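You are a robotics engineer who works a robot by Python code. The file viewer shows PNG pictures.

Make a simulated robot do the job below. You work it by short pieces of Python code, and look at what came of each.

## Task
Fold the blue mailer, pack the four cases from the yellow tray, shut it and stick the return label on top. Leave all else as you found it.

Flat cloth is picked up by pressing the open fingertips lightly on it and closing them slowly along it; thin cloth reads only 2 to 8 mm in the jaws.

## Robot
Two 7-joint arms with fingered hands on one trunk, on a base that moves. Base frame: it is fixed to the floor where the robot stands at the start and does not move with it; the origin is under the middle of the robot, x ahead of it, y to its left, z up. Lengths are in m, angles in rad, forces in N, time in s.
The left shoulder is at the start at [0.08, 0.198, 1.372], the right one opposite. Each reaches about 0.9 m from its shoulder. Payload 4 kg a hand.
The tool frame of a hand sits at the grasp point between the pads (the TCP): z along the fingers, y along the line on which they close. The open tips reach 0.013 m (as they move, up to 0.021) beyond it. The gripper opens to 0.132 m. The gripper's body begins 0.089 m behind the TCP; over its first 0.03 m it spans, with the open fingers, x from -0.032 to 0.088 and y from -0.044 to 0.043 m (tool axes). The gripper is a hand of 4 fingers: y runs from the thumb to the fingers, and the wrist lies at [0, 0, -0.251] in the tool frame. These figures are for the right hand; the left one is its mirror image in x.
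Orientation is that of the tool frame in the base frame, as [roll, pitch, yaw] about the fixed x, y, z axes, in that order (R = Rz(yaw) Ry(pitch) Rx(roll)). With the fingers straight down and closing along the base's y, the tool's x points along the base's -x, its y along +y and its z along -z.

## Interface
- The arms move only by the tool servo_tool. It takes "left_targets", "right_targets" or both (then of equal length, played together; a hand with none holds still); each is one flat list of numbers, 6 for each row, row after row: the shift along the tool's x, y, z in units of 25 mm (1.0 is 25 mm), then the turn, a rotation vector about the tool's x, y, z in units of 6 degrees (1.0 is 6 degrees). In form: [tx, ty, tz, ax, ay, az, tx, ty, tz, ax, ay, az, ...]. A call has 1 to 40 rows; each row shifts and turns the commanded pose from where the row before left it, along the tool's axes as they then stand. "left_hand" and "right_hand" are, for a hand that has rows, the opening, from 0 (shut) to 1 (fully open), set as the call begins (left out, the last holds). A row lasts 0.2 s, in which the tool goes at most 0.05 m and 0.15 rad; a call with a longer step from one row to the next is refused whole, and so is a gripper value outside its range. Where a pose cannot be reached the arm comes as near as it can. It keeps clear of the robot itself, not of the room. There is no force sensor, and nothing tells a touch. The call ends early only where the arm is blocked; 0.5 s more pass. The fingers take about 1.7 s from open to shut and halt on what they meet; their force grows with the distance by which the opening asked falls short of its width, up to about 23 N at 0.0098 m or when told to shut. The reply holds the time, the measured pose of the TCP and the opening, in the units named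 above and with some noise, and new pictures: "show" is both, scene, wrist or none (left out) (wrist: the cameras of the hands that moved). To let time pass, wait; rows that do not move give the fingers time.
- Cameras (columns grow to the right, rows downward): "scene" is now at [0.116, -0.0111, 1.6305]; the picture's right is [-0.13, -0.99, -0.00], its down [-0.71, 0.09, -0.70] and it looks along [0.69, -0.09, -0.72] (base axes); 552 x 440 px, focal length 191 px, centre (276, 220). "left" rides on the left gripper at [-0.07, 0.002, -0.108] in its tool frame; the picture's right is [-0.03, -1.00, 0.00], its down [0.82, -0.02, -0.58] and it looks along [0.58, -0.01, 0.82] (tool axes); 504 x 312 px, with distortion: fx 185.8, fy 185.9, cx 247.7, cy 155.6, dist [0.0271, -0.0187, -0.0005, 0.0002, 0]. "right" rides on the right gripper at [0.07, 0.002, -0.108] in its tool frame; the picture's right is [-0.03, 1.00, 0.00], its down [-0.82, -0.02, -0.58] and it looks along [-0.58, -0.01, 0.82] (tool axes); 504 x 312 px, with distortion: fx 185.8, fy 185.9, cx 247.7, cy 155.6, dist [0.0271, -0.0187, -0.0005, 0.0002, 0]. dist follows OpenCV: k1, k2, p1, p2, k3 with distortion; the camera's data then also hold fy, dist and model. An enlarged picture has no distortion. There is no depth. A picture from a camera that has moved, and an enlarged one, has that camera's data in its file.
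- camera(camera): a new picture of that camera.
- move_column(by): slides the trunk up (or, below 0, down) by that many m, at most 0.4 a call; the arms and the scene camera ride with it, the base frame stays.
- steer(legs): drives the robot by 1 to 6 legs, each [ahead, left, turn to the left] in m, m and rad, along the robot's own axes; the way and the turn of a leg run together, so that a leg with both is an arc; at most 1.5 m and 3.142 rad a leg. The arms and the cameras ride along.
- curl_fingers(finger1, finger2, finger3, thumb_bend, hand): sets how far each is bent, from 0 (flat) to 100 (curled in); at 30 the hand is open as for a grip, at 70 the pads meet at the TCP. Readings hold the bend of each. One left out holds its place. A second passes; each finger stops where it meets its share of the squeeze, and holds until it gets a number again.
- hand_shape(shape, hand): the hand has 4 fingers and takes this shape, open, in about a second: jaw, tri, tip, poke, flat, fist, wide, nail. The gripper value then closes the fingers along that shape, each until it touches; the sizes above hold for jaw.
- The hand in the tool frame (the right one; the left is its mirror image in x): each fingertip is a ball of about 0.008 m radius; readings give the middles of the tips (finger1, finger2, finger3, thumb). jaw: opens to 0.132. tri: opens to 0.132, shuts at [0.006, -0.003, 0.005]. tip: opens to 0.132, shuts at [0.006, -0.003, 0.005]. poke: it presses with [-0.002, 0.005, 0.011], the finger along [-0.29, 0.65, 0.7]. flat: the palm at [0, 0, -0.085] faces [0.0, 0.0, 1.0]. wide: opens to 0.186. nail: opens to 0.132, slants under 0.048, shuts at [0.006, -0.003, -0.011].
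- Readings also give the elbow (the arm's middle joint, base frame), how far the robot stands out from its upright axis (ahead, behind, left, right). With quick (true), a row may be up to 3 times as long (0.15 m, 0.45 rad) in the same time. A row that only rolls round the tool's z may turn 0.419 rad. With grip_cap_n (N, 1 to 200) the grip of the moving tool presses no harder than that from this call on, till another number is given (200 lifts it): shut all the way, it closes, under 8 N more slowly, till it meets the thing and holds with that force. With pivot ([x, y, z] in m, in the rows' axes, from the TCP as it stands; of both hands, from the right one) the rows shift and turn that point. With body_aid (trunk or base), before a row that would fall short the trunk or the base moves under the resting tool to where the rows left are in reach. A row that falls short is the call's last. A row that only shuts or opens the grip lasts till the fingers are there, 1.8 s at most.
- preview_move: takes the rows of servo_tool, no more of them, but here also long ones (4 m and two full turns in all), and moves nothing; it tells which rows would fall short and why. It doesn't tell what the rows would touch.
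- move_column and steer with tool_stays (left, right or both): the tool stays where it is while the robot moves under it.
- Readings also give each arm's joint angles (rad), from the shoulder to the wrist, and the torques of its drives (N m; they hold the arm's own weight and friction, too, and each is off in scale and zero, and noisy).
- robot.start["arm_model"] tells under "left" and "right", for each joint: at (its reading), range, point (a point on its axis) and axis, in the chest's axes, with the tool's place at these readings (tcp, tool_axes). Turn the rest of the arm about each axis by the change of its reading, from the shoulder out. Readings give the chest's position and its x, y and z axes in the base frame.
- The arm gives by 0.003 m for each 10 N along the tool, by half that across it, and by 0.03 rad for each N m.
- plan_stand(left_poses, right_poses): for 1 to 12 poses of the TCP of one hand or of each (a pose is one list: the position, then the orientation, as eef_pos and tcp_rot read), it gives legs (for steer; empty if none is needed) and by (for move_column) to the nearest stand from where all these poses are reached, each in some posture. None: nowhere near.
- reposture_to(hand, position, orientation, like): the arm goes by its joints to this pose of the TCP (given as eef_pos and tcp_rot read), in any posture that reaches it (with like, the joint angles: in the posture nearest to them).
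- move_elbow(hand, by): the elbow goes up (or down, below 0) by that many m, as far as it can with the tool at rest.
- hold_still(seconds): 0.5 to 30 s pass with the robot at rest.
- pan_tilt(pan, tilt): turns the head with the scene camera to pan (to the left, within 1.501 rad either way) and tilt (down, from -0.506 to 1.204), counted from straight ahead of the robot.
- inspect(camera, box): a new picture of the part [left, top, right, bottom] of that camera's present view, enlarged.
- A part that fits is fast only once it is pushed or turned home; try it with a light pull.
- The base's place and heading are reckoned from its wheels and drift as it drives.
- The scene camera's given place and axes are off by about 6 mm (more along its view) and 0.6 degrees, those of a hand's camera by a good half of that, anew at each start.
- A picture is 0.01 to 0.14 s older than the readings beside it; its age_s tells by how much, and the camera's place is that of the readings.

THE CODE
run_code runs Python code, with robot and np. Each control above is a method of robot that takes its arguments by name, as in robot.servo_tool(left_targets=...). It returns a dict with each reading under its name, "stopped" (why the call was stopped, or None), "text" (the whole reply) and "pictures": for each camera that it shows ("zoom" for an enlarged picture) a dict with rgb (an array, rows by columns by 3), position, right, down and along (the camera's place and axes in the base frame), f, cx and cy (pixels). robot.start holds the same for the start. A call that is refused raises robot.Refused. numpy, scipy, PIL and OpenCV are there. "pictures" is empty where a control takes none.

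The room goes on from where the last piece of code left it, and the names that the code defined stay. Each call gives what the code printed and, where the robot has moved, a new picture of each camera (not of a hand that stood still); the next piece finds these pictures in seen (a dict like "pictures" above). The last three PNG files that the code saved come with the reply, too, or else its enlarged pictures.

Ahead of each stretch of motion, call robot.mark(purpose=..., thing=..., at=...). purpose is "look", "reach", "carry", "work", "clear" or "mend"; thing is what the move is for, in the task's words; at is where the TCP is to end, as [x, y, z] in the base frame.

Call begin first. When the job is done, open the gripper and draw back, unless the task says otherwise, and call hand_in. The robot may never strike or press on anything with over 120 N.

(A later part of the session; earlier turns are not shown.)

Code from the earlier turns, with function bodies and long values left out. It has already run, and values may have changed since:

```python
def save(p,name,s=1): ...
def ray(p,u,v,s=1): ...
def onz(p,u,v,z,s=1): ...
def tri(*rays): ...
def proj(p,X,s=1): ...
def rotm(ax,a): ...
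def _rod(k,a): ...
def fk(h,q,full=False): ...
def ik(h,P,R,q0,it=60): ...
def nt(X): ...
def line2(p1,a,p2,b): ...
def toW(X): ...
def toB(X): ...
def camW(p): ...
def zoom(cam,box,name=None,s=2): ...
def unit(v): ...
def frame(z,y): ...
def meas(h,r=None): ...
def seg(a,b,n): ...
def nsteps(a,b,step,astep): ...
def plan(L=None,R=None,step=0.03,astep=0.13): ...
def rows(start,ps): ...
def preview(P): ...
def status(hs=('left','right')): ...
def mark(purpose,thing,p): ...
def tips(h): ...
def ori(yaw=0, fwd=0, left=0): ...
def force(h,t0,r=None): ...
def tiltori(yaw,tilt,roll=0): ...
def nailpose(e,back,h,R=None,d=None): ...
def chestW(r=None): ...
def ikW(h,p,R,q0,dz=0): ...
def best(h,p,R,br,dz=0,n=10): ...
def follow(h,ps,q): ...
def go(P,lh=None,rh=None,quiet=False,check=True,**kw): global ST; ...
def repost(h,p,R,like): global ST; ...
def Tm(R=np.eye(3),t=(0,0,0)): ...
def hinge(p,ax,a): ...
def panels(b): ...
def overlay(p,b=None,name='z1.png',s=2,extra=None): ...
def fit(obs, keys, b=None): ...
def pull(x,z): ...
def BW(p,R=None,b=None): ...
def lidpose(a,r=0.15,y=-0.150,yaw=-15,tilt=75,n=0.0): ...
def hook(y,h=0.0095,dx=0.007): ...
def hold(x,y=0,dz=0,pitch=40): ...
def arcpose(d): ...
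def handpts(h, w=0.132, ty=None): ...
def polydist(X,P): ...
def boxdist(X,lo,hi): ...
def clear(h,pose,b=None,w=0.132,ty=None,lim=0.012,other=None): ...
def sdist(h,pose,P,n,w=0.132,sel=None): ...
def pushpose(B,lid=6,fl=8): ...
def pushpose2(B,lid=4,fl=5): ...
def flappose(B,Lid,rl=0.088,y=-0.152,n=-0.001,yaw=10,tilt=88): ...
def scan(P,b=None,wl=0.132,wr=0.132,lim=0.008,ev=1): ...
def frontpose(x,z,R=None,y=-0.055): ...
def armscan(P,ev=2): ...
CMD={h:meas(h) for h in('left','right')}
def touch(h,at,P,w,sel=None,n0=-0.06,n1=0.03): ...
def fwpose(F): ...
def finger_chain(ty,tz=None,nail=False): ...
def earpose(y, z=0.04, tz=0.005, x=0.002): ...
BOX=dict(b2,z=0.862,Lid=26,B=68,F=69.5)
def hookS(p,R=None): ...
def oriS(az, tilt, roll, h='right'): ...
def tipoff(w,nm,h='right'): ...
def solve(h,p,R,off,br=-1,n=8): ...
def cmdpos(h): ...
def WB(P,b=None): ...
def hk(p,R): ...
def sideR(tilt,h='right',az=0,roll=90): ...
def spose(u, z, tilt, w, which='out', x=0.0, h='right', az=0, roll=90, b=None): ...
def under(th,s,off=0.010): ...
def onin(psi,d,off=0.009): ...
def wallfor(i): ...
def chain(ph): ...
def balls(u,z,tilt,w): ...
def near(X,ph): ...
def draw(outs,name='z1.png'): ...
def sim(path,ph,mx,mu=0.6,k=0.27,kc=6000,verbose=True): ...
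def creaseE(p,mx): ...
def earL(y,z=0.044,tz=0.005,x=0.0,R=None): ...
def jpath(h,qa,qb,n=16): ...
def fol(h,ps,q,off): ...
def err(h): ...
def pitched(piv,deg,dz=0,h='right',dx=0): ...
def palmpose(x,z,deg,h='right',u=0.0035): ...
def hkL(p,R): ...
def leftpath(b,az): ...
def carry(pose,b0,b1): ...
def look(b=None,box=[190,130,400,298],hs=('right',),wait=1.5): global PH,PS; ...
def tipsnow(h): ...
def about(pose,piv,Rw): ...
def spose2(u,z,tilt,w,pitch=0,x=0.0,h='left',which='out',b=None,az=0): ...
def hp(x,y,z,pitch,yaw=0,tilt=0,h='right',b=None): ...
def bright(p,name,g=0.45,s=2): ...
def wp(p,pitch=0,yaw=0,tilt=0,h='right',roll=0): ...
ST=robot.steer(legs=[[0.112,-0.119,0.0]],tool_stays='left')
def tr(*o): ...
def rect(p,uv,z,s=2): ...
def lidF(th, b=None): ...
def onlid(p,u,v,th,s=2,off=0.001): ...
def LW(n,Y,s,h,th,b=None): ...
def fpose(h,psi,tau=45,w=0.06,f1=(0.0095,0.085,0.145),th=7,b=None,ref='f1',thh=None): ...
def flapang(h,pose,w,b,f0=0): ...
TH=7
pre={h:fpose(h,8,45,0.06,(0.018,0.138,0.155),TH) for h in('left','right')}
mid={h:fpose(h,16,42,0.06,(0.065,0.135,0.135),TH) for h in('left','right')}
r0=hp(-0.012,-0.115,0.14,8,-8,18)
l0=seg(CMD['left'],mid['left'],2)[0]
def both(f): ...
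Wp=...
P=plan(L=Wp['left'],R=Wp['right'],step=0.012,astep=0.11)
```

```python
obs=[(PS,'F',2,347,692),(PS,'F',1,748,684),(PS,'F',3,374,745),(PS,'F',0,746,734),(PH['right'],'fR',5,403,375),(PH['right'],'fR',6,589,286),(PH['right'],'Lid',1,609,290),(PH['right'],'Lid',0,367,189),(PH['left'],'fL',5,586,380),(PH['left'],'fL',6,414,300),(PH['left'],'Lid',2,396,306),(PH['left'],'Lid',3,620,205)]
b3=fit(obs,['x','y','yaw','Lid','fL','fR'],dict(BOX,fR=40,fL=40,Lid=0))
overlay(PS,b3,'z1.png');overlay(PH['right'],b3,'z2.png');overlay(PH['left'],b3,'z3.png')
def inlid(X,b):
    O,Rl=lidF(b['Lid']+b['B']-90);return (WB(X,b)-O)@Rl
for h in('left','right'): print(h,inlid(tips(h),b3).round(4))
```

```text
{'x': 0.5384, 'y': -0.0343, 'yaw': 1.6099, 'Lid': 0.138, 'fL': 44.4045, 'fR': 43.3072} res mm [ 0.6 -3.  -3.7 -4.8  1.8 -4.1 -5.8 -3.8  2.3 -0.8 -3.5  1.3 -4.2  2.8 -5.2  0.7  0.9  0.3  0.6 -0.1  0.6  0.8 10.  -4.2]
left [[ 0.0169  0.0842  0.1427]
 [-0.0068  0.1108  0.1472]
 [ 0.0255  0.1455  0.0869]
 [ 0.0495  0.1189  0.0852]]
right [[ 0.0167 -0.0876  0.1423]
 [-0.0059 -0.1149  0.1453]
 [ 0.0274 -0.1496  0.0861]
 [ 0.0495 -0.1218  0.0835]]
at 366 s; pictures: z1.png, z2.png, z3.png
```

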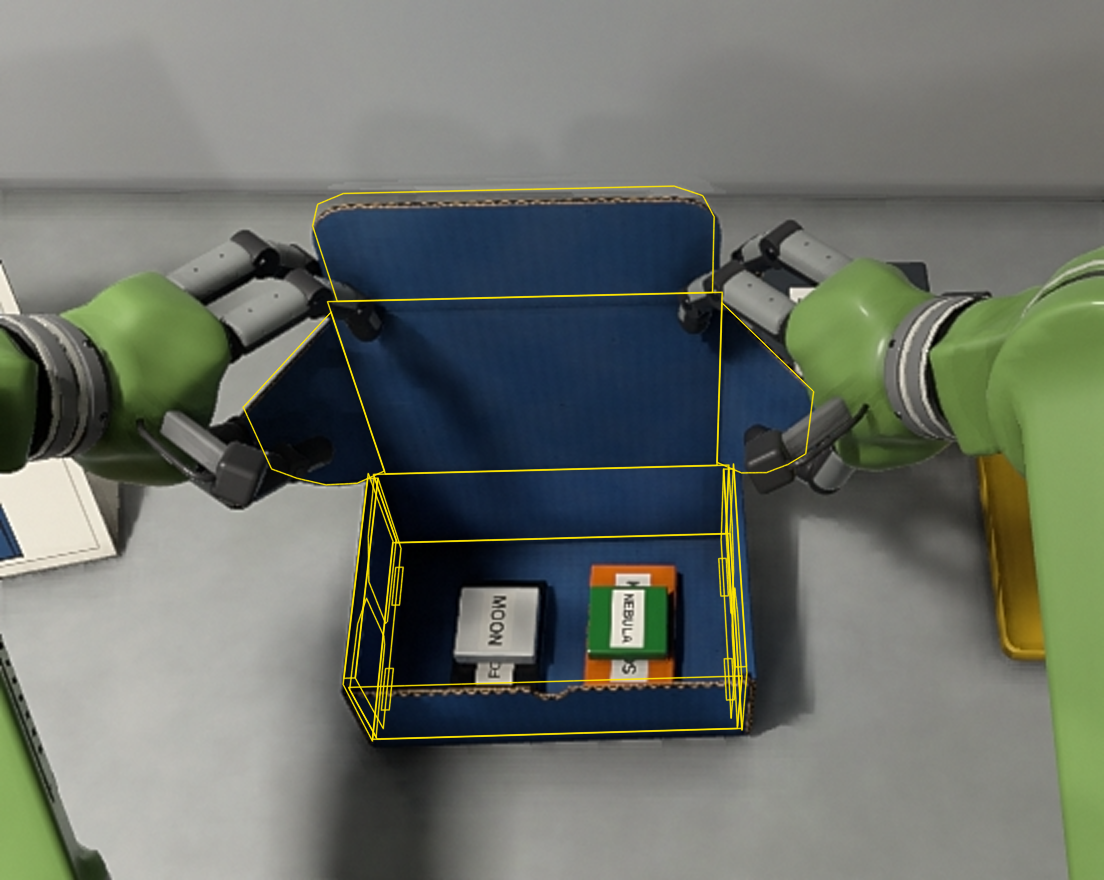

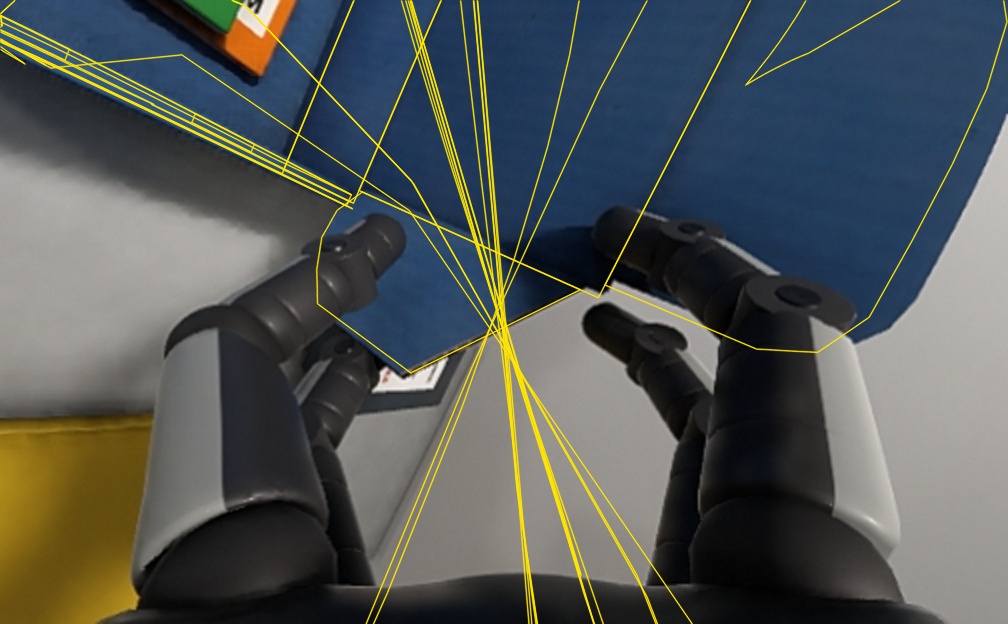

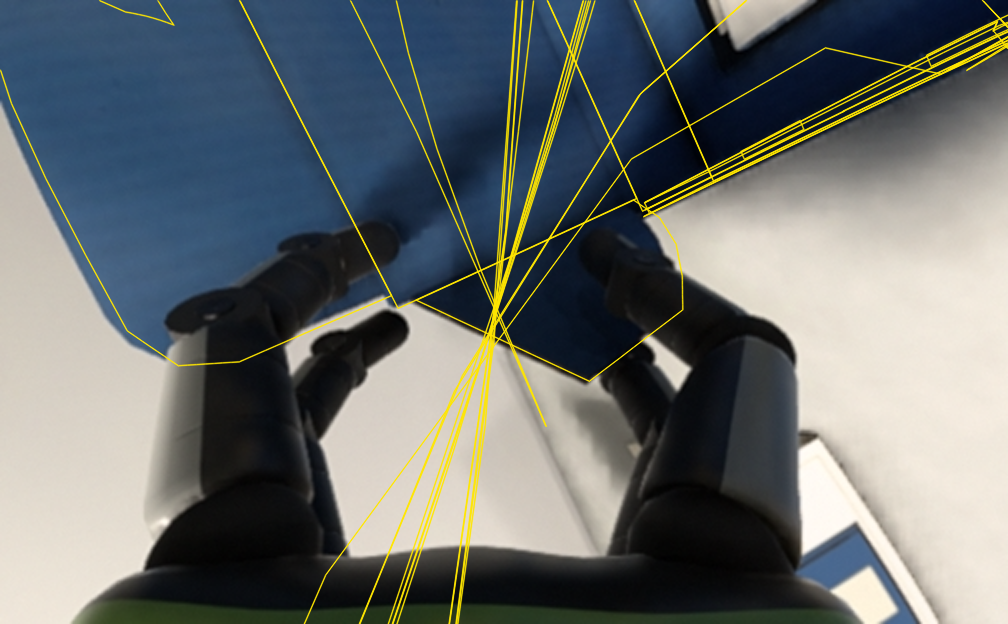

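```python
BOX.update(x=0.535,y=-0.0355,yaw=1.3,Lid=2,fR=42,fL=42);TH=1
for h in('left','right'): print(h,inlid(tips(h),BOX).round(4))
Wp=both(lambda h:[fpose(h,a,45,0.06,(0.0105,0.085,0.143),TH,thh=t) for a,t in((56,6),(62,5),(68,4),(74,3),(80,2),(86,1),(90,1))])
f=42
for i in range(7):
    ps=Wp['right'][i];f,who=flapang('right',ps,0.06,BOX,f)
    print(i,f,who,clear('right',ps,dict(BOX,fR=f,fL=f),w=0.06,lim=0.04,other=('left',Wp['left'][i],0.06)))
P=plan(L=Wp['left'],R=Wp['right'],step=0.012,astep=0.11);armscan(P,3);preview(P)
```

```text
left [[ 0.0093  0.0856  0.1432]
 [-0.0145  0.1123  0.1469]
 [ 0.02    0.1469  0.0877]
 [ 0.0439  0.1202  0.0867]]
right [[ 0.0081 -0.0861  0.1427]
 [-0.0147 -0.1133  0.145 ]
 [ 0.0203 -0.1482  0.0869]
 [ 0.0426 -0.1206  0.085 ]]
0 52.0 f32 {'Lid': ('f1tip', 1), 'Tk': ('f1tip', 2), 'fR': ('f32', 1)}
1 59.0 f32 {'Lid': ('f1tip', 1), 'Tk': ('f1tip', 2), 'fR': ('f32', 1)}
2 65.0 f32 {'Lid': ('f1tip', 1), 'Tk': ('f1tip', 2), 'fR': ('f32', 1)}
3 71.0 f32 {'Lid': ('f1tip', 1), 'Tk': ('f1tip', 2), 'fR': ('f32', 1)}
4 76.0 f32 {'Lid': ('f1tip', 1), 'Tk': ('f1tip', 2), 'fR': ('f32', 1)}
5 81.0 f32 {'Lid': ('f1tip', 1), 'Tk': ('f1tip', 2), 'fR': ('f32', 0)}
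6 85.0 f3tip {'Lid': ('f1tip', 1), 'Tk': ('f1tip', 2), 'fR': ('f3tip', 1), 'hand': ('cam', 26)}
l 0 [0.586 0.083 1.055] [ 0.32 -0.38  1.05  1.56  1.26 -1.92 -0.13] j3 [0.05 0.06 1.17] j4 [0.17 0.1  1.06] 
l 3 [0.575 0.079 1.055] [ 0.2  -0.51  1.07  1.7   0.96 -1.81  0.13] j3 [0.03 0.07 1.17] j4 [0.14 0.09 1.05] 
l 6 [0.567 0.07  1.055] [-0.01 -0.57  1.11  1.75  0.59 -1.8   0.54] j3 [0.02 0.08 1.18] j4 [0.13 0.08 1.05] 
l 7 [0.565 0.068 1.055] [-0.06 -0.57  1.11  1.75  0.5  -1.8   0.63] j3 [0.02 0.09 1.18] j4 [0.13 0.08 1.06] 
r 0 [ 0.59  -0.152  1.055] [-0.15 -0.6   1.38  1.33  0.81 -1.55 -0.03] j3 [ 0.01 -0.33  1.18] j4 [ 0.15 -0.31  1.09] 
r 3 [ 0.58  -0.148  1.055] [-0.31 -0.68  1.42  1.38  0.5  -1.51  0.34] j3 [ 0.01 -0.34  1.19] j4 [ 0.14 -0.3   1.09] 
r 6 [ 0.571 -0.14   1.055] [-0.5  -0.64  1.47  1.3   0.2  -1.64  0.85] j3 [ 0.02 -0.36  1.19] j4 [ 0.15 -0.29  1.1 ] 
r 7 [ 0.57  -0.138  1.055] [-0.54 -0.62  1.47  1.27  0.14 -1.68  0.95] j3 [ 0.02 -0.36  1.19] j4 [ 0.15 -0.29  1.1 ] 
8 rows: every row is in reach
left fingertips at the last pose, as now bent (base frame): [[0.874, -0.002, 1.078], [0.869, 0.034, 1.079], [0.817, 0.024, 1.024], [0.823, -0.011, 1.024]]
right fingertips at the last pose, as now bent (base frame): [[0.905, -0.168, 1.079], [0.912, -0.204, 1.08], [0.86, -0.213, 1.024], [0.854, -0.178, 1.024]]
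at 366 s; pictures: scene
```

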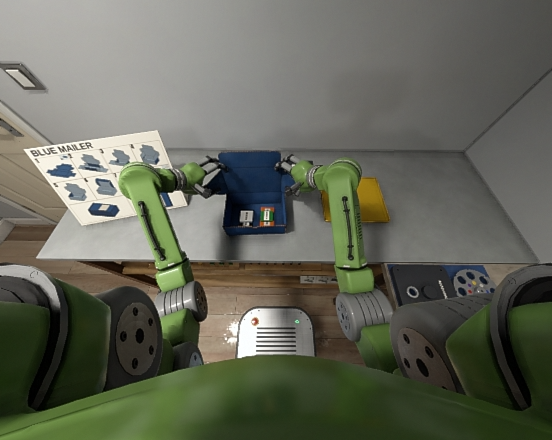

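```python
mark('work','side flaps of the blue mailer',Wp['right'][-1][0])
go(P)
T_flap=ST['time']
look(dict(BOX,fR=85,fL=85),box=[170,120,340,256],hs=('right','left'),wait=0.1)
```

```text
left pos [0.5658 0.068  1.0537] err mm [ 0.5 -0.2 -1.7] rot err deg [ 0.2 -0.  -0.1] w 0.0606 q [-0.054, -0.583, 1.133, 1.754, 0.511, -1.813, 0.623] tau [-0.95, 6.11, 10.43, 6.09, 0.48, 0.77, 0.17]
right pos [ 0.5723 -0.1379  1.0548] err mm [ 2.3 -0.1 -0.6] rot err deg [-0.1 -0.2  0.1] w 0.0592 q [-0.55, -0.595, 1.445, 1.29, 0.145, -1.702, 0.955] tau [-0.59, 9.58, 9.61, 6.92, 0.02, 0.85, -0.04]
at 368 s; pictures: scene, right, left, z1.png, z2.png, z3.png
```

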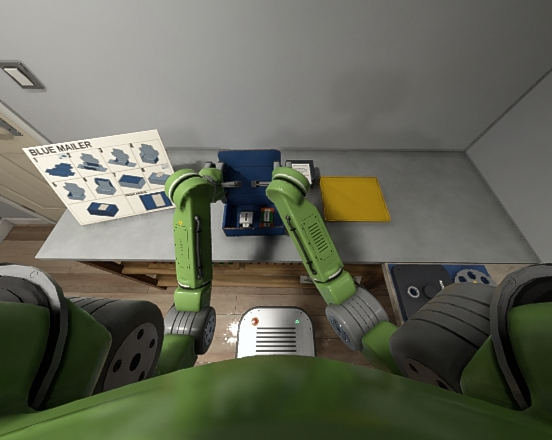

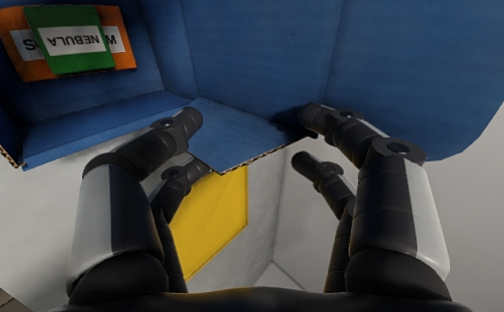

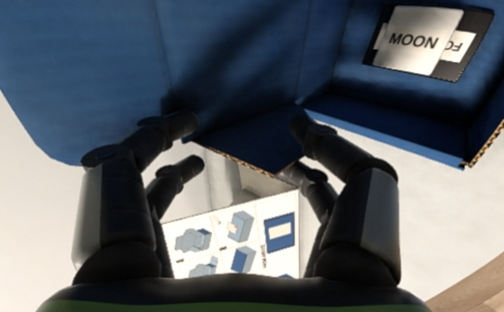

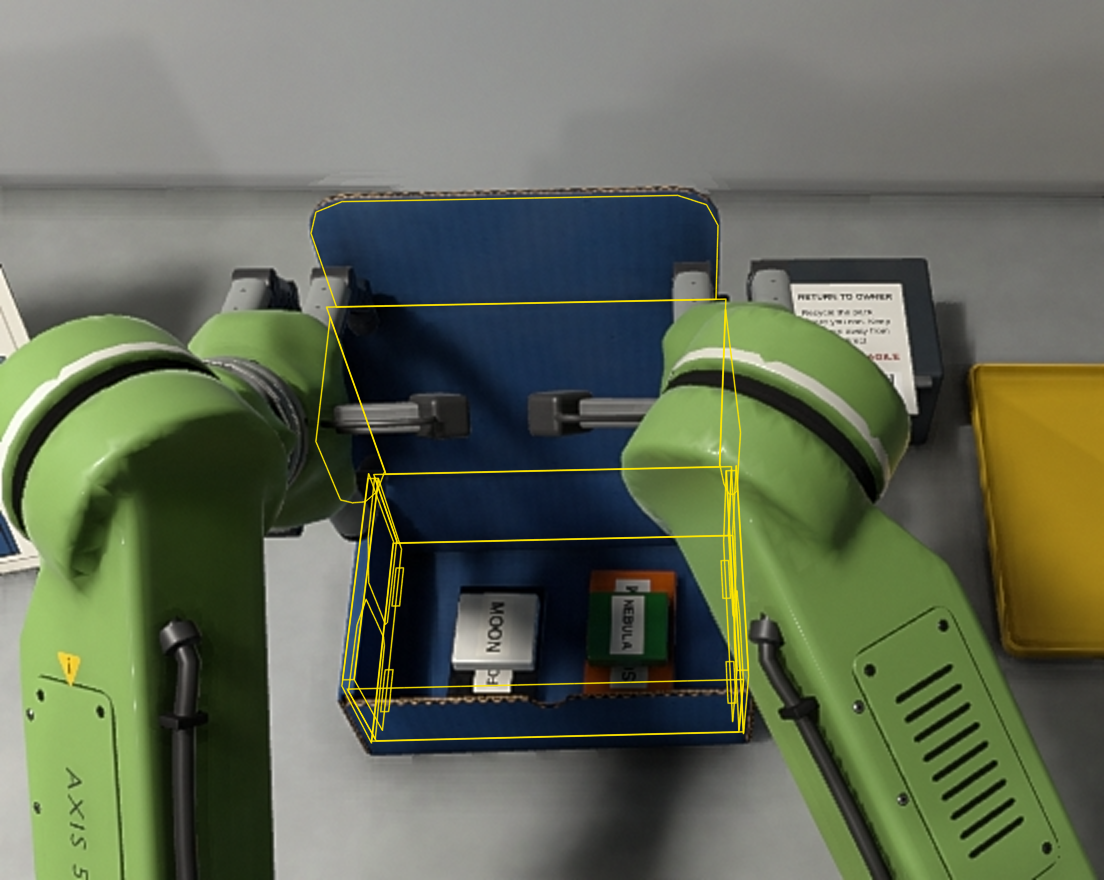

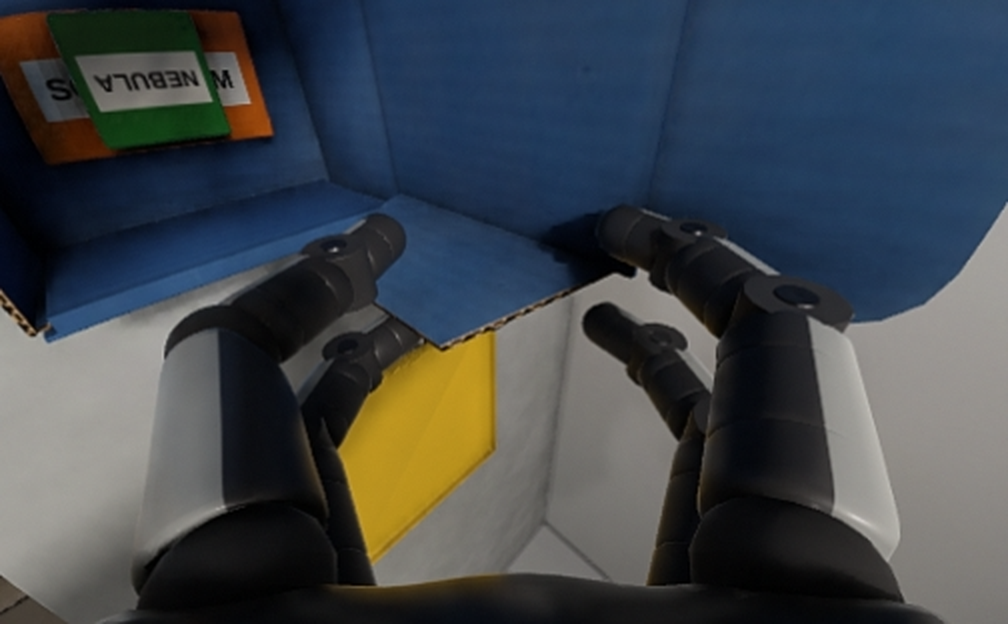

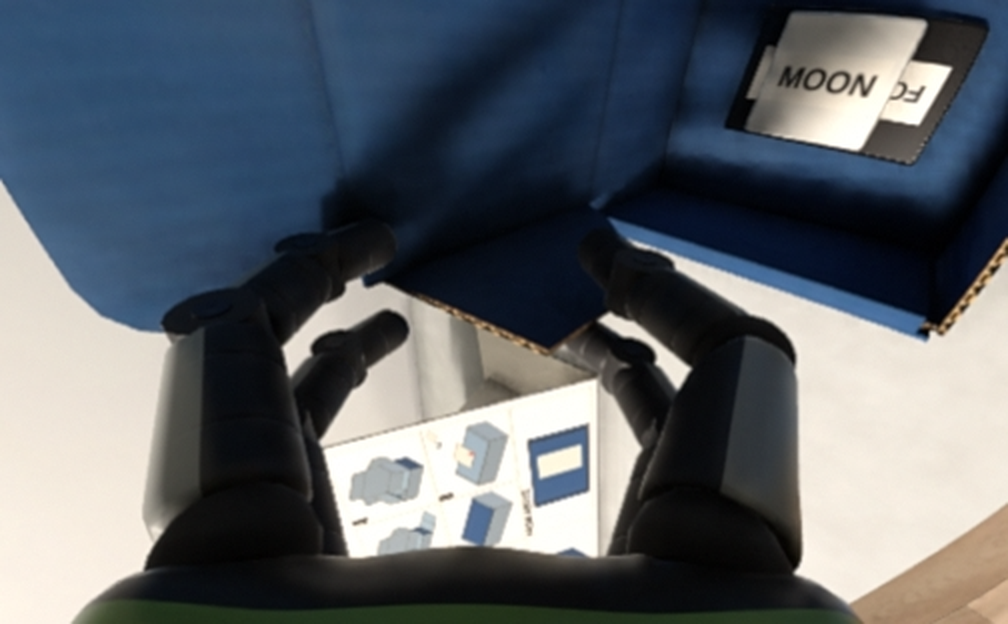

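```python
ST=robot.hold_still(seconds=10)
obs=[(PS,'F',2,342,702),(PS,'F',3,369,753),(PS,'F',0,746,741),(PH['right'],'fR',5,443,349),(PH['right'],'fR',6,618,272),(PH['right'],'Lid',0,392,197),(PH['right'],'F',1,36,333),(PH['right'],'iR',1,331,181),(PH['left'],'fL',5,548,351),(PH['left'],'fL',6,386,281),(PH['left'],'Lid',2,366,283),(PH['left'],'Lid',3,592,204),(PH['left'],'F',2,936,333)]
print(WB(panels(BOX)['iR']).round(3))
obs=[o for o in obs if o[1]!='iR']
b3=fit(obs,['x','y','yaw','Lid','fL','fR','pitch','z'],dict(BOX,fR=85,fL=85,Lid=0))
b4=fit(obs,['x','y','yaw','Lid','fL','fR'],dict(BOX,fR=85,fL=85,Lid=0))
for h in('left','right'): print(h,inlid(tips(h),b4).round(4))
```

```text
[[-0.072 -0.109  0.075]
 [-0.068 -0.109  0.002]
 [ 0.068 -0.109  0.002]
 [ 0.071 -0.109  0.075]]
{'x': 0.5292, 'y': -0.0331, 'yaw': 1.5621, 'Lid': 0.1575, 'fL': 84.3408, 'fR': 82.8217, 'pitch': -1.075, 'z': 0.8655} res mm [-1.2 -5.7  0.4 -4.2 -6.5 -3.3 -0.4  0.1 -3.7 -0.5  0.2 -0.3 -0.4 -2.3 -0.5 -0.1 -1.5 -1.4 -0.8  0.5  2.4 -1.6  6.  -0.6]
{'x': 0.5308, 'y': -0.0329, 'yaw': 1.5114, 'Lid': -1.3824, 'fL': 82.9947, 'fR': 81.0962} res mm [-0.2 -3.6  1.4 -3.6 -7.1 -2.4 -0.3  0.1 -5.1 -1.8 -1.  -1.  -0.7 -6.  -0.8 -0.2 -0.2 -2.5  0.5 -0.8  3.4 -2.   5.5 -3.7]
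left [[0.014  0.0833 0.1403]
 [0.0131 0.1187 0.1419]
 [0.0629 0.1191 0.0836]
 [0.064  0.0833 0.0849]]
right [[ 0.0125 -0.0873  0.1416]
 [ 0.0128 -0.1235  0.141 ]
 [ 0.0634 -0.1244  0.0851]
 [ 0.0626 -0.0882  0.0843]]
at 378 s; pictures: scene
```

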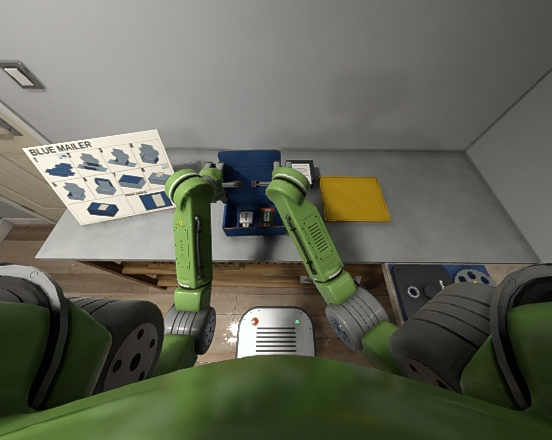

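```python
BOX.update(x=0.530,y=-0.034,yaw=1.4,Lid=1,fR=50,fL=50);TH=0.5
def f3pos(phi,r,off,s): 
    a=np.radians(phi);return (r*np.sin(a)-off*np.cos(a),0.105+r*np.cos(a)+off*np.sin(a),s)
def frange(h,pose,w,b):
    S,lab=handpts(h,w);X=S[:,:3]@pose[1].T+pose[0];k='fR' if h=='right' else 'fL'
    ok=[f for f in range(20,125) if (polydist(X,panels(dict(b,**{k:f}))[k])-S[:,3]-0.0012).min()>=0]
    r=[];
    for f in ok:
        if r and f==r[-1][1]+1:r[-1][1]=f
        else:r.append([f,f])
    return r
Wp=both(lambda h:[fpose(h,76,45,0.06,f3pos(70,0.062,0.0105,0.086),TH,ref='f3'),fpose(h,60,47,0.06,f3pos(54,0.061,0.012,0.086),TH,ref='f3'),fpose(h,45,51,0.06,f3pos(44,0.062,0.013,0.086),TH,ref='f3'),fpose(h,32,56,0.06,f3pos(40,0.066,0.014,0.086),TH,ref='f3')])
P=plan(L=Wp['left'],R=Wp['right'],step=0.012,astep=0.11)
for i,ps in enumerate(P['right']):
    print(i,frange('right',ps,0.06,BOX),{k:v for k,v in clear('right',ps,BOX,w=0.06,lim=0.008).items() if k!='fR'},inlid((handpts('right',0.06)[0][[15,31],:3])@ps[1].T+ps[0],BOX).round(3).tolist())
armscan(P,4)
```

```text
0 [[20, 61], [79, 93], [111, 124]] {'Lid': ('f1tip', 0), 'Tk': ('f1tip', 1)} [[0.009, -0.087, 0.142], [0.007, -0.123, 0.142]]
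1 [[21, 56], [75, 88], [107, 124]] {'Lid': ('f1tip', 2), 'Tk': ('f12', 2)} [[0.011, -0.088, 0.141], [0.005, -0.123, 0.141]]
2 [[28, 52], [70, 84], [102, 124]] {'Lid': ('f1tip', 3), 'Tk': ('f12', 4)} [[0.012, -0.088, 0.14], [0.004, -0.123, 0.14]]
3 [[20, 46], [65, 78], [97, 124]] {'Lid': ('f1tip', 5), 'Tk': ('f12', 5)} [[0.014, -0.09, 0.14], [0.002, -0.124, 0.14]]
4 [[20, 40], [59, 73], [91, 124]] {'Lid': ('f1tip', 6), 'Tk': ('f1tip', 7)} [[0.015, -0.091, 0.141], [0.0, -0.124, 0.141]]
5 [[20, 34], [53, 67], [86, 124]] {'Lid': ('f1tip', 8)} [[0.017, -0.093, 0.141], [-0.001, -0.125, 0.142]]
6 [[20, 31], [49, 63], [81, 124]] {} [[0.02, -0.095, 0.143], [-0.001, -0.125, 0.143]]
7 [[20, 27], [46, 59], [77, 124]] {} [[0.023, -0.097, 0.144], [0.0, -0.125, 0.144]]
8 [[20, 24], [42, 56], [73, 124]] {} [[0.027, -0.099, 0.145], [0.001, -0.125, 0.145]]
9 [[20, 23], [40, 54], [70, 124]] {} [[0.031, -0.102, 0.146], [0.004, -0.126, 0.146]]
10 [[20, 21], [38, 54], [66, 124]] {} [[0.036, -0.106, 0.147], [0.007, -0.127, 0.148]]
11 [[20, 20], [37, 124]] {} [[0.041, -0.109, 0.149], [0.01, -0.129, 0.149]]
l 0 [0.565 0.072 1.054] [ 0.   -0.58  1.13  1.75  0.61 -1.81  0.52] j3 [0.01 0.08 1.18] j4 [0.13 0.08 1.05] 
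l 4 [0.568 0.087 1.053] [ 0.26 -0.51  1.14  1.64  1.08 -1.91  0.12] j3 [0.03 0.06 1.17] j4 [0.15 0.09 1.06] 
l 8 [0.569 0.099 1.055] [ 0.44 -0.37  1.13  1.41  1.54 -2.1  -0.17] j3 [0.05 0.06 1.16] j4 [0.18 0.12 1.07] 
l 11 [0.563 0.107 1.056] [ 0.53 -0.24  1.12  1.21  1.84 -2.27 -0.29] j3 [0.07 0.06 1.16] j4 [0.2  0.14 1.08] 
r 0 [ 0.57  -0.14   1.054] [-0.5  -0.63  1.45  1.33  0.22 -1.67  0.83] j3 [ 0.02 -0.36  1.18] j4 [ 0.15 -0.29  1.09] 
r 4 [ 0.574 -0.153  1.053] [-0.26 -0.67  1.43  1.39  0.62 -1.6   0.3 ] j3 [ 0.01 -0.34  1.19] j4 [ 0.14 -0.3   1.09] 
r 8 [ 0.575 -0.165  1.055] [-0.02 -0.59  1.39  1.3   1.11 -1.69 -0.16] j3 [ 0.01 -0.31  1.18] j4 [ 0.16 -0.31  1.09] 
r 11 [ 0.57  -0.174  1.056] [ 0.11 -0.5   1.36  1.18  1.44 -1.83 -0.38] j3 [ 0.03 -0.3   1.17] j4 [ 0.18 -0.32  1.09]
at 378 s; pictures: none, as the robot has not moved
```

```python
mark('reach','side flaps of the blue mailer',Wp['right'][-1][0])
go(P)
look(dict(BOX),box=[170,120,340,256],hs=('right','left'),wait=1.0)
```

```text
left pos [0.5633 0.1066 1.0554] err mm [ 0.1 -0.7 -1.1] rot err deg [ 0.1 -0.1 -0.1] w 0.0602 q [0.538, -0.255, 1.138, 1.204, 1.848, -2.272, -0.293] tau [-0.61, 10.27, 11.62, 6.11, 0.88, 0.73, 0.14]
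right pos [ 0.571  -0.1745  1.0547] err mm [ 1.  -1.  -1.8] rot err deg [ 0.1  0.1 -0.1] w 0.0595 q [0.105, -0.499, 1.361, 1.183, 1.436, -1.833, -0.374] tau [-0.16, 10.55, 9.79, 6.42, 0.43, 0.89, -0.09]
at 381 s; pictures: scene, right, left, z1.png, z2.png, z3.png
```

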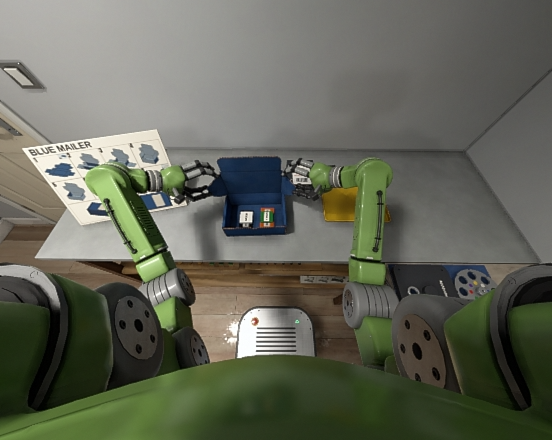

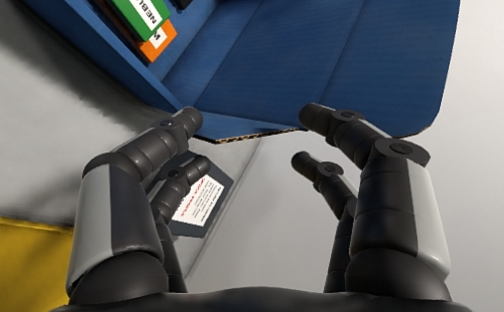

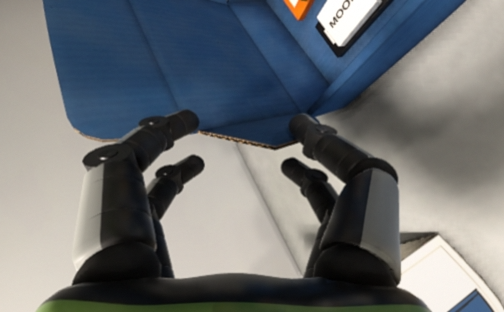

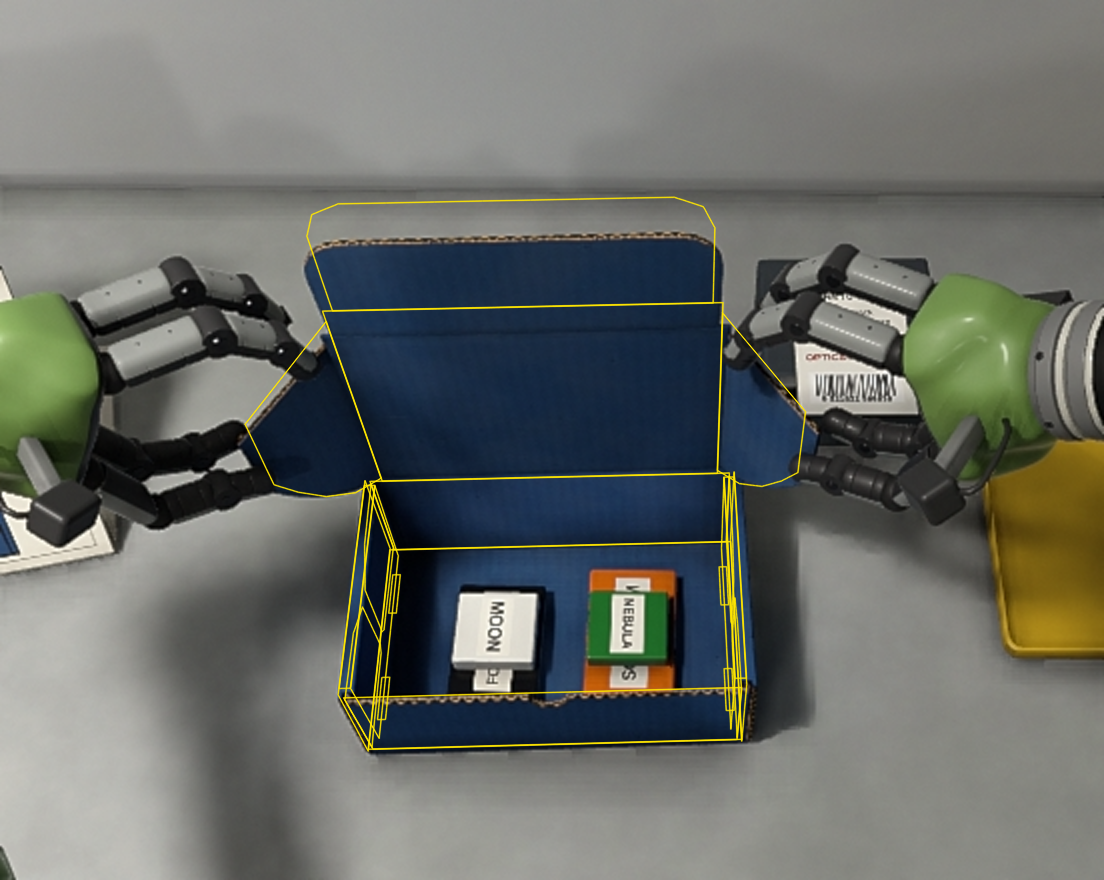

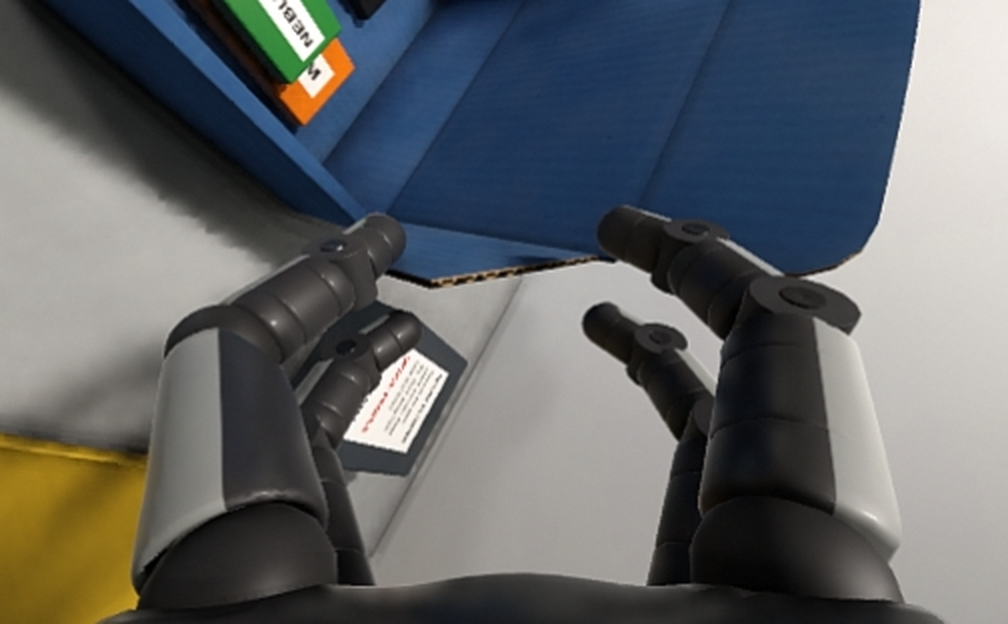

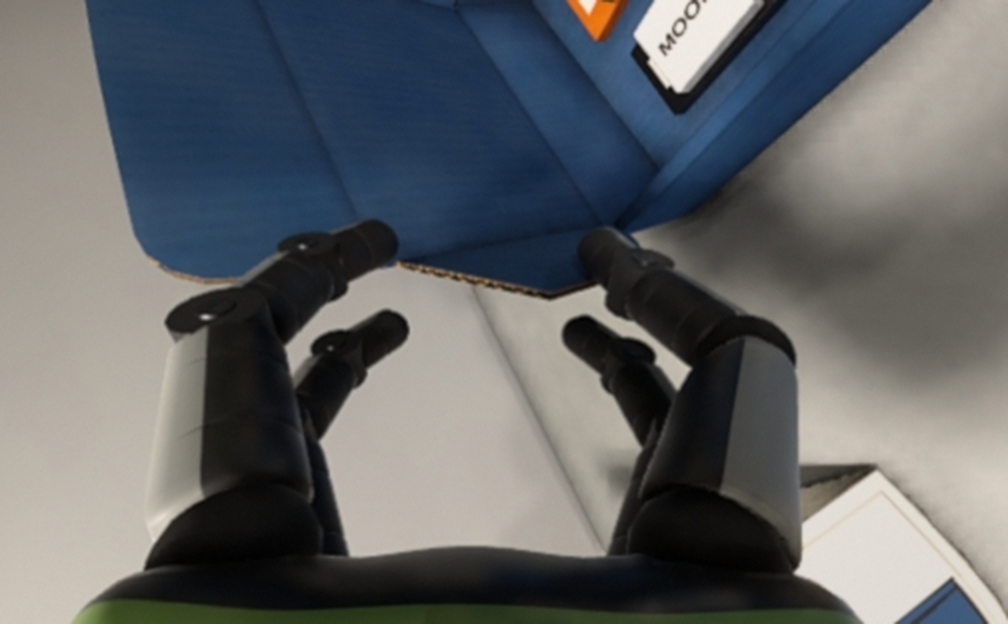

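```python
obs=[(PS,'F',2,342,702),(PS,'F',3,369,752),(PS,'fL',5,240,444),(PS,'fR',5,818,434),(PS,'fR',6,725,335),(PH['right'],'fR',5,431,286),(PH['right'],'fR',6,608,259),(PH['left'],'fL',5,550,297),(PH['left'],'fL',6,400,263),(PH['left'],'Lid',3,608,226)]
b4=fit(obs,['x','y','yaw','Lid','fL','fR'],dict(BOX,fR=50,fL=50,Lid=6))
overlay(PS,b4,'z1.png')
for h in('left','right'): print(h,inlid(tips(h),b4).round(4),frange(h,meas(h),0.06,b4))
```

```text
{'x': 0.5291, 'y': -0.033, 'yaw': 0.7921, 'Lid': 6.7983, 'fL': 45.347, 'fR': 43.3675} res mm [-1.2 -2.9  0.4 -2.3 -1.9 -1.5 -2.  -1.9 -1.3  0.5 -0.   0.1 -7.4 -0.2  1.2 -2.3 -0.7  0.5  3.3 -4.7]
left [[ 0.0262  0.1081  0.1506]
 [-0.0043  0.1271  0.1486]
 [ 0.0239  0.1624  0.0865]
 [ 0.0544  0.144   0.0906]] [[32, 46], [63, 124]]
right [[ 0.0233 -0.1106  0.15  ]
 [-0.0072 -0.1297  0.1464]
 [ 0.0203 -0.1665  0.0866]
 [ 0.0506 -0.1468  0.0889]] [[27, 42], [59, 124]]
at 381 s; pictures: z1.png
```

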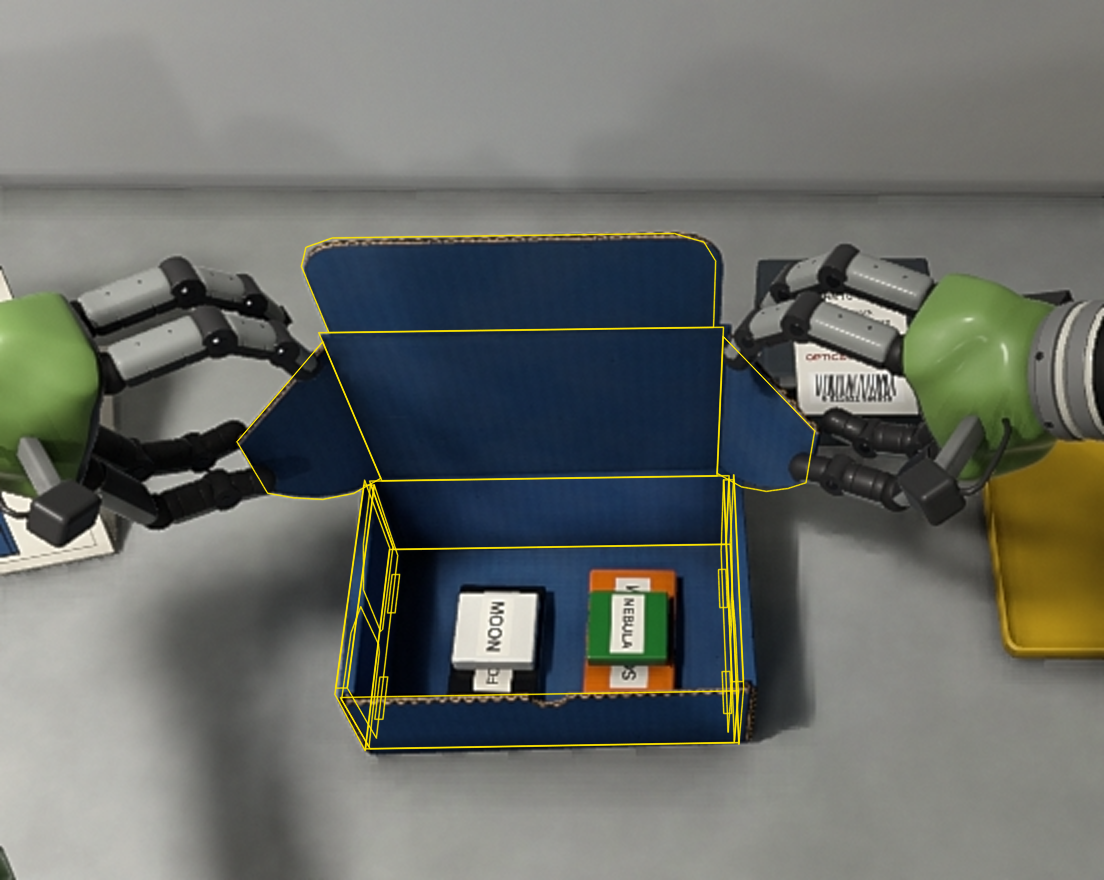

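```python
BOX.update(x=0.529,y=-0.034,yaw=1.2,Lid=7,fR=46,fL=46);TH=6
def sq(h,phi,r,th,s=0.111,off=0.0092,psi=24,tau=70,thh=None): return fpose(h,psi,tau,0.0,f3pos(phi,r,off,s),th,thh=TH if thh is None else thh)
WA=both(lambda h:[fpose(h,30,62,0.0,(0.066,0.166,0.118),TH),fpose(h,27,67,0.0,(0.052,0.173,0.113),TH),fpose(h,25,70,0.0,(0.033,0.167,0.111),TH),sq(h,47,0.054,TH,off=0.016)])
PA=plan(L=WA['left'],R=WA['right'],step=[0.016,0.012,0.012,0.01],astep=0.11)
for i,ps in enumerate(PA['right']):
    w=max(0,0.06-0.0155*(i+2));print(i,round(w,3),frange('right',ps,w,BOX),{k:v for k,v in clear('right',ps,BOX,w=w,lim=0.008).items() if k!='fR'},clear('left',PA['left'][i],BOX,w=w,lim=0.03).get('card'))
WB_=both(lambda h:[sq(h,f,0.054-0.008*np.radians(f-47),TH) for f in(47,54,61,68,75,82,89,96)])
WC=both(lambda h:[sq(h,96,0.047,t,thh=TH+0.25*(t-TH)) for t in(11,16,21,26,31,36,41,45,49,53)])
for ps in WB_['right']: print(frange('right',ps,0,BOX))
for t,ps in zip((11,16,21,26,31,36,41,45,49,53),WC['right']):
    b=dict(BOX,Lid=t+1,fR=96,fL=96);print(t,frange('right',ps,0,b),clear('right',ps,b,w=0,lim=0.006))
PP=plan(L=WA['left']+WB_['left']+WC['left'],R=WA['right']+WB_['right']+WC['right'],step=0.016);armscan(PP,4);preview(PP)
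```

```text
0 0.029 [[28, 43], [59, 124]] {} None
1 0.013 [[26, 124]] {} None
2 0 [[20, 124]] {} None
3 0 [[20, 124]] {} None
4 0 [[20, 124]] {} None
5 0 [[20, 124]] {} None
6 0 [[20, 124]] {} None
7 0 [[20, 21], [35, 124]] {} None
8 0 [[20, 20], [38, 124]] {} None
9 0 [[20, 20], [40, 124]] {} None
[[20, 26], [47, 124]]
[[20, 31], [54, 124]]
[[23, 35], [61, 124]]
[[28, 40], [68, 124]]
[[34, 43], [75, 124]]
[[42, 46], [82, 124]]
[[89, 124]]
[[97, 124]]
11 [[97, 124]] {'fR': ('f1tip', 0)}
16 [[97, 124]] {'fR': ('f1tip', 0)}
21 [[97, 124]] {'fR': ('f1tip', 0)}
26 [[97, 124]] {'fR': ('f1tip', 0)}
31 [[97, 124]] {'fR': ('f1tip', 0)}
36 [[97, 124]] {'fR': ('f1tip', 0)}
41 [[97, 124]] {'fR': ('f1tip', 0)}
45 [[97, 124]] {'fR': ('f1tip', 0)}
49 [[97, 124]] {'fR': ('f1tip', 0)}
53 [[97, 124]] {'eFR': ('th2', 6), 'fR': ('f1tip', 0), 'oR': ('th2', 0), 'sR': ('th2', 0), 'iR': ('th2', 4)}
l 0 [0.556 0.118 1.053] [ 0.57 -0.26  1.12  1.2   1.89 -2.27 -0.35] j3 [0.07 0.06 1.16] j4 [0.2  0.14 1.07] 
l 4 [0.542 0.151 1.041] [ 0.7  -0.21  1.03  1.11  2.09 -2.32 -0.53] j3 [0.08 0.06 1.15] j4 [0.19 0.15 1.07] 
l 8 [0.575 0.135 1.04 ] [ 0.64 -0.05  0.92  0.97  2.13 -2.27 -0.64] j3 [0.1  0.08 1.15] j4 [0.22 0.17 1.07] 
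l 12 [0.56  0.113 1.038] [ 0.62 -0.16  0.96  1.05  2.12 -2.25 -0.63] j3 [0.09 0.07 1.15] j4 [0.2  0.15 1.06] 
l 16 [0.557 0.09  1.038] [ 0.58 -0.22  0.98  1.12  2.07 -2.19 -0.64] j3 [0.08 0.06 1.15] j4 [0.19 0.14 1.06] 
l 20 [0.525 0.089 1.012] [ 0.63 -0.34  0.94  1.2   2.11 -2.19 -0.78] j3 [0.06 0.05 1.16] j4 [0.16 0.12 1.04] 
l 24 [0.504 0.089 0.979] [ 0.67 -0.39  0.87  1.22  2.13 -2.18 -0.96] j3 [0.06 0.04 1.16] j4 [0.14 0.11 1.03] 
l 26 [0.499 0.089 0.964] [ 0.68 -0.39  0.83  1.21  2.13 -2.17 -1.05] j3 [0.06 0.04 1.16] j4 [0.14 0.11 1.03] 
r 0 [ 0.563 -0.184  1.053] [ 0.16 -0.54  1.34  1.22  1.49 -1.83 -0.44] j3 [ 0.02 -0.3   1.17] j4 [ 0.17 -0.32  1.08] 
r 4 [ 0.55  -0.219  1.041] [ 0.32 -0.56  1.25  1.22  1.72 -1.85 -0.69] j3 [ 0.02 -0.29  1.18] j4 [ 0.15 -0.33  1.07] 
r 8 [ 0.582 -0.201  1.04 ] [ 0.27 -0.36  1.16  1.04  1.81 -1.82 -0.8 ] j3 [ 0.05 -0.3   1.16] j4 [ 0.19 -0.34  1.07] 
r 12 [ 0.566 -0.18   1.038] [ 0.23 -0.45  1.17  1.12  1.77 -1.77 -0.8 ] j3 [ 0.04 -0.3   1.17] j4 [ 0.17 -0.33  1.07] 
r 16 [ 0.562 -0.157  1.038] [ 0.17 -0.48  1.18  1.16  1.72 -1.7  -0.8 ] j3 [ 0.03 -0.3   1.17] j4 [ 0.16 -0.32  1.06] 
r 20 [ 0.53  -0.157  1.012] [ 0.19 -0.61  1.12  1.26  1.75 -1.65 -0.98] j3 [ 0.01 -0.29  1.18] j4 [ 0.12 -0.32  1.05] 
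r 24 [ 0.509 -0.158  0.979] [ 0.21 -0.66  1.04  1.3   1.79 -1.6  -1.19] j3 [ 0.01 -0.29  1.19] j4 [ 0.1  -0.31  1.04] 
r 26 [ 0.504 -0.158  0.964] [ 0.22 -0.66  0.99  1.29  1.81 -1.58 -1.29] j3 [ 0.01 -0.29  1.19] j4 [ 0.09 -0.31  1.04] 
27 rows: every row is in reach
left fingertips at the last pose, as now bent (base frame): [[0.759, -0.006, 0.993], [0.787, 0.014, 1.003], [0.794, 0.04, 0.932], [0.766, 0.02, 0.922]]
right fingertips at the last pose, as now bent (base frame): [[0.794, -0.202, 0.994], [0.828, -0.211, 1.004], [0.844, -0.232, 0.933], [0.81, -0.223, 0.922]]
at 381 s; pictures: scene
```

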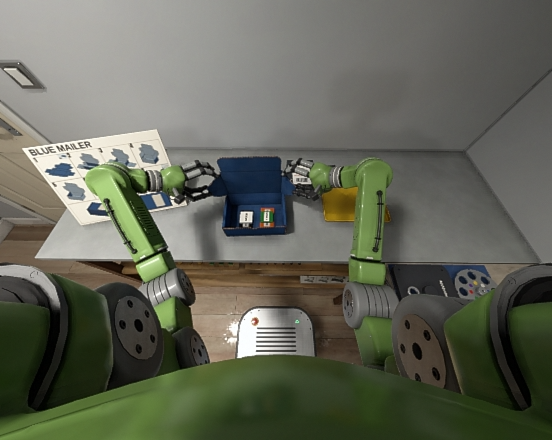

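```python
WA=both(lambda h:[fpose(h,29,62,0.0,(0.066,0.166,0.118),TH),fpose(h,25,67,0.0,(0.052,0.173,0.113),TH),fpose(h,22,70,0.0,(0.033,0.167,0.111),TH),sq(h,47,0.054,TH,off=0.016,psi=20)])
PA=plan(L=WA['left'],R=WA['right'],step=[0.016,0.012,0.012,0.01],astep=0.11)
mark('reach','side flaps of the blue mailer',WA['right'][-1][0])
go(PA,lh=0,rh=0)
look(dict(BOX),box=[170,120,340,256],hs=('right','left'),wait=0.3)
```

```text
left pos [0.5768 0.1347 1.0384] err mm [ 0.8  1.  -1.2] rot err deg [-0.2  0.1 -0.2] w 0.0 q [0.635, 0.012, 0.915, 0.885, 2.199, -2.363, -0.621] tau [-0.7, 12.3, 11.9, 6.42, 0.96, 0.85, 0.14]
right pos [ 0.5823 -0.198   1.0396] err mm [-0.6  1.6 -0. ] rot err deg [-0.2  0.2 -0.1] w 0.0002 q [0.267, -0.295, 1.143, 0.984, 1.855, -1.904, -0.782] tau [-0.06, 13.0, 9.47, 6.64, 0.65, 0.87, -0.08]
at 384 s; pictures: scene, right, left, z1.png, z2.png, z3.png
```

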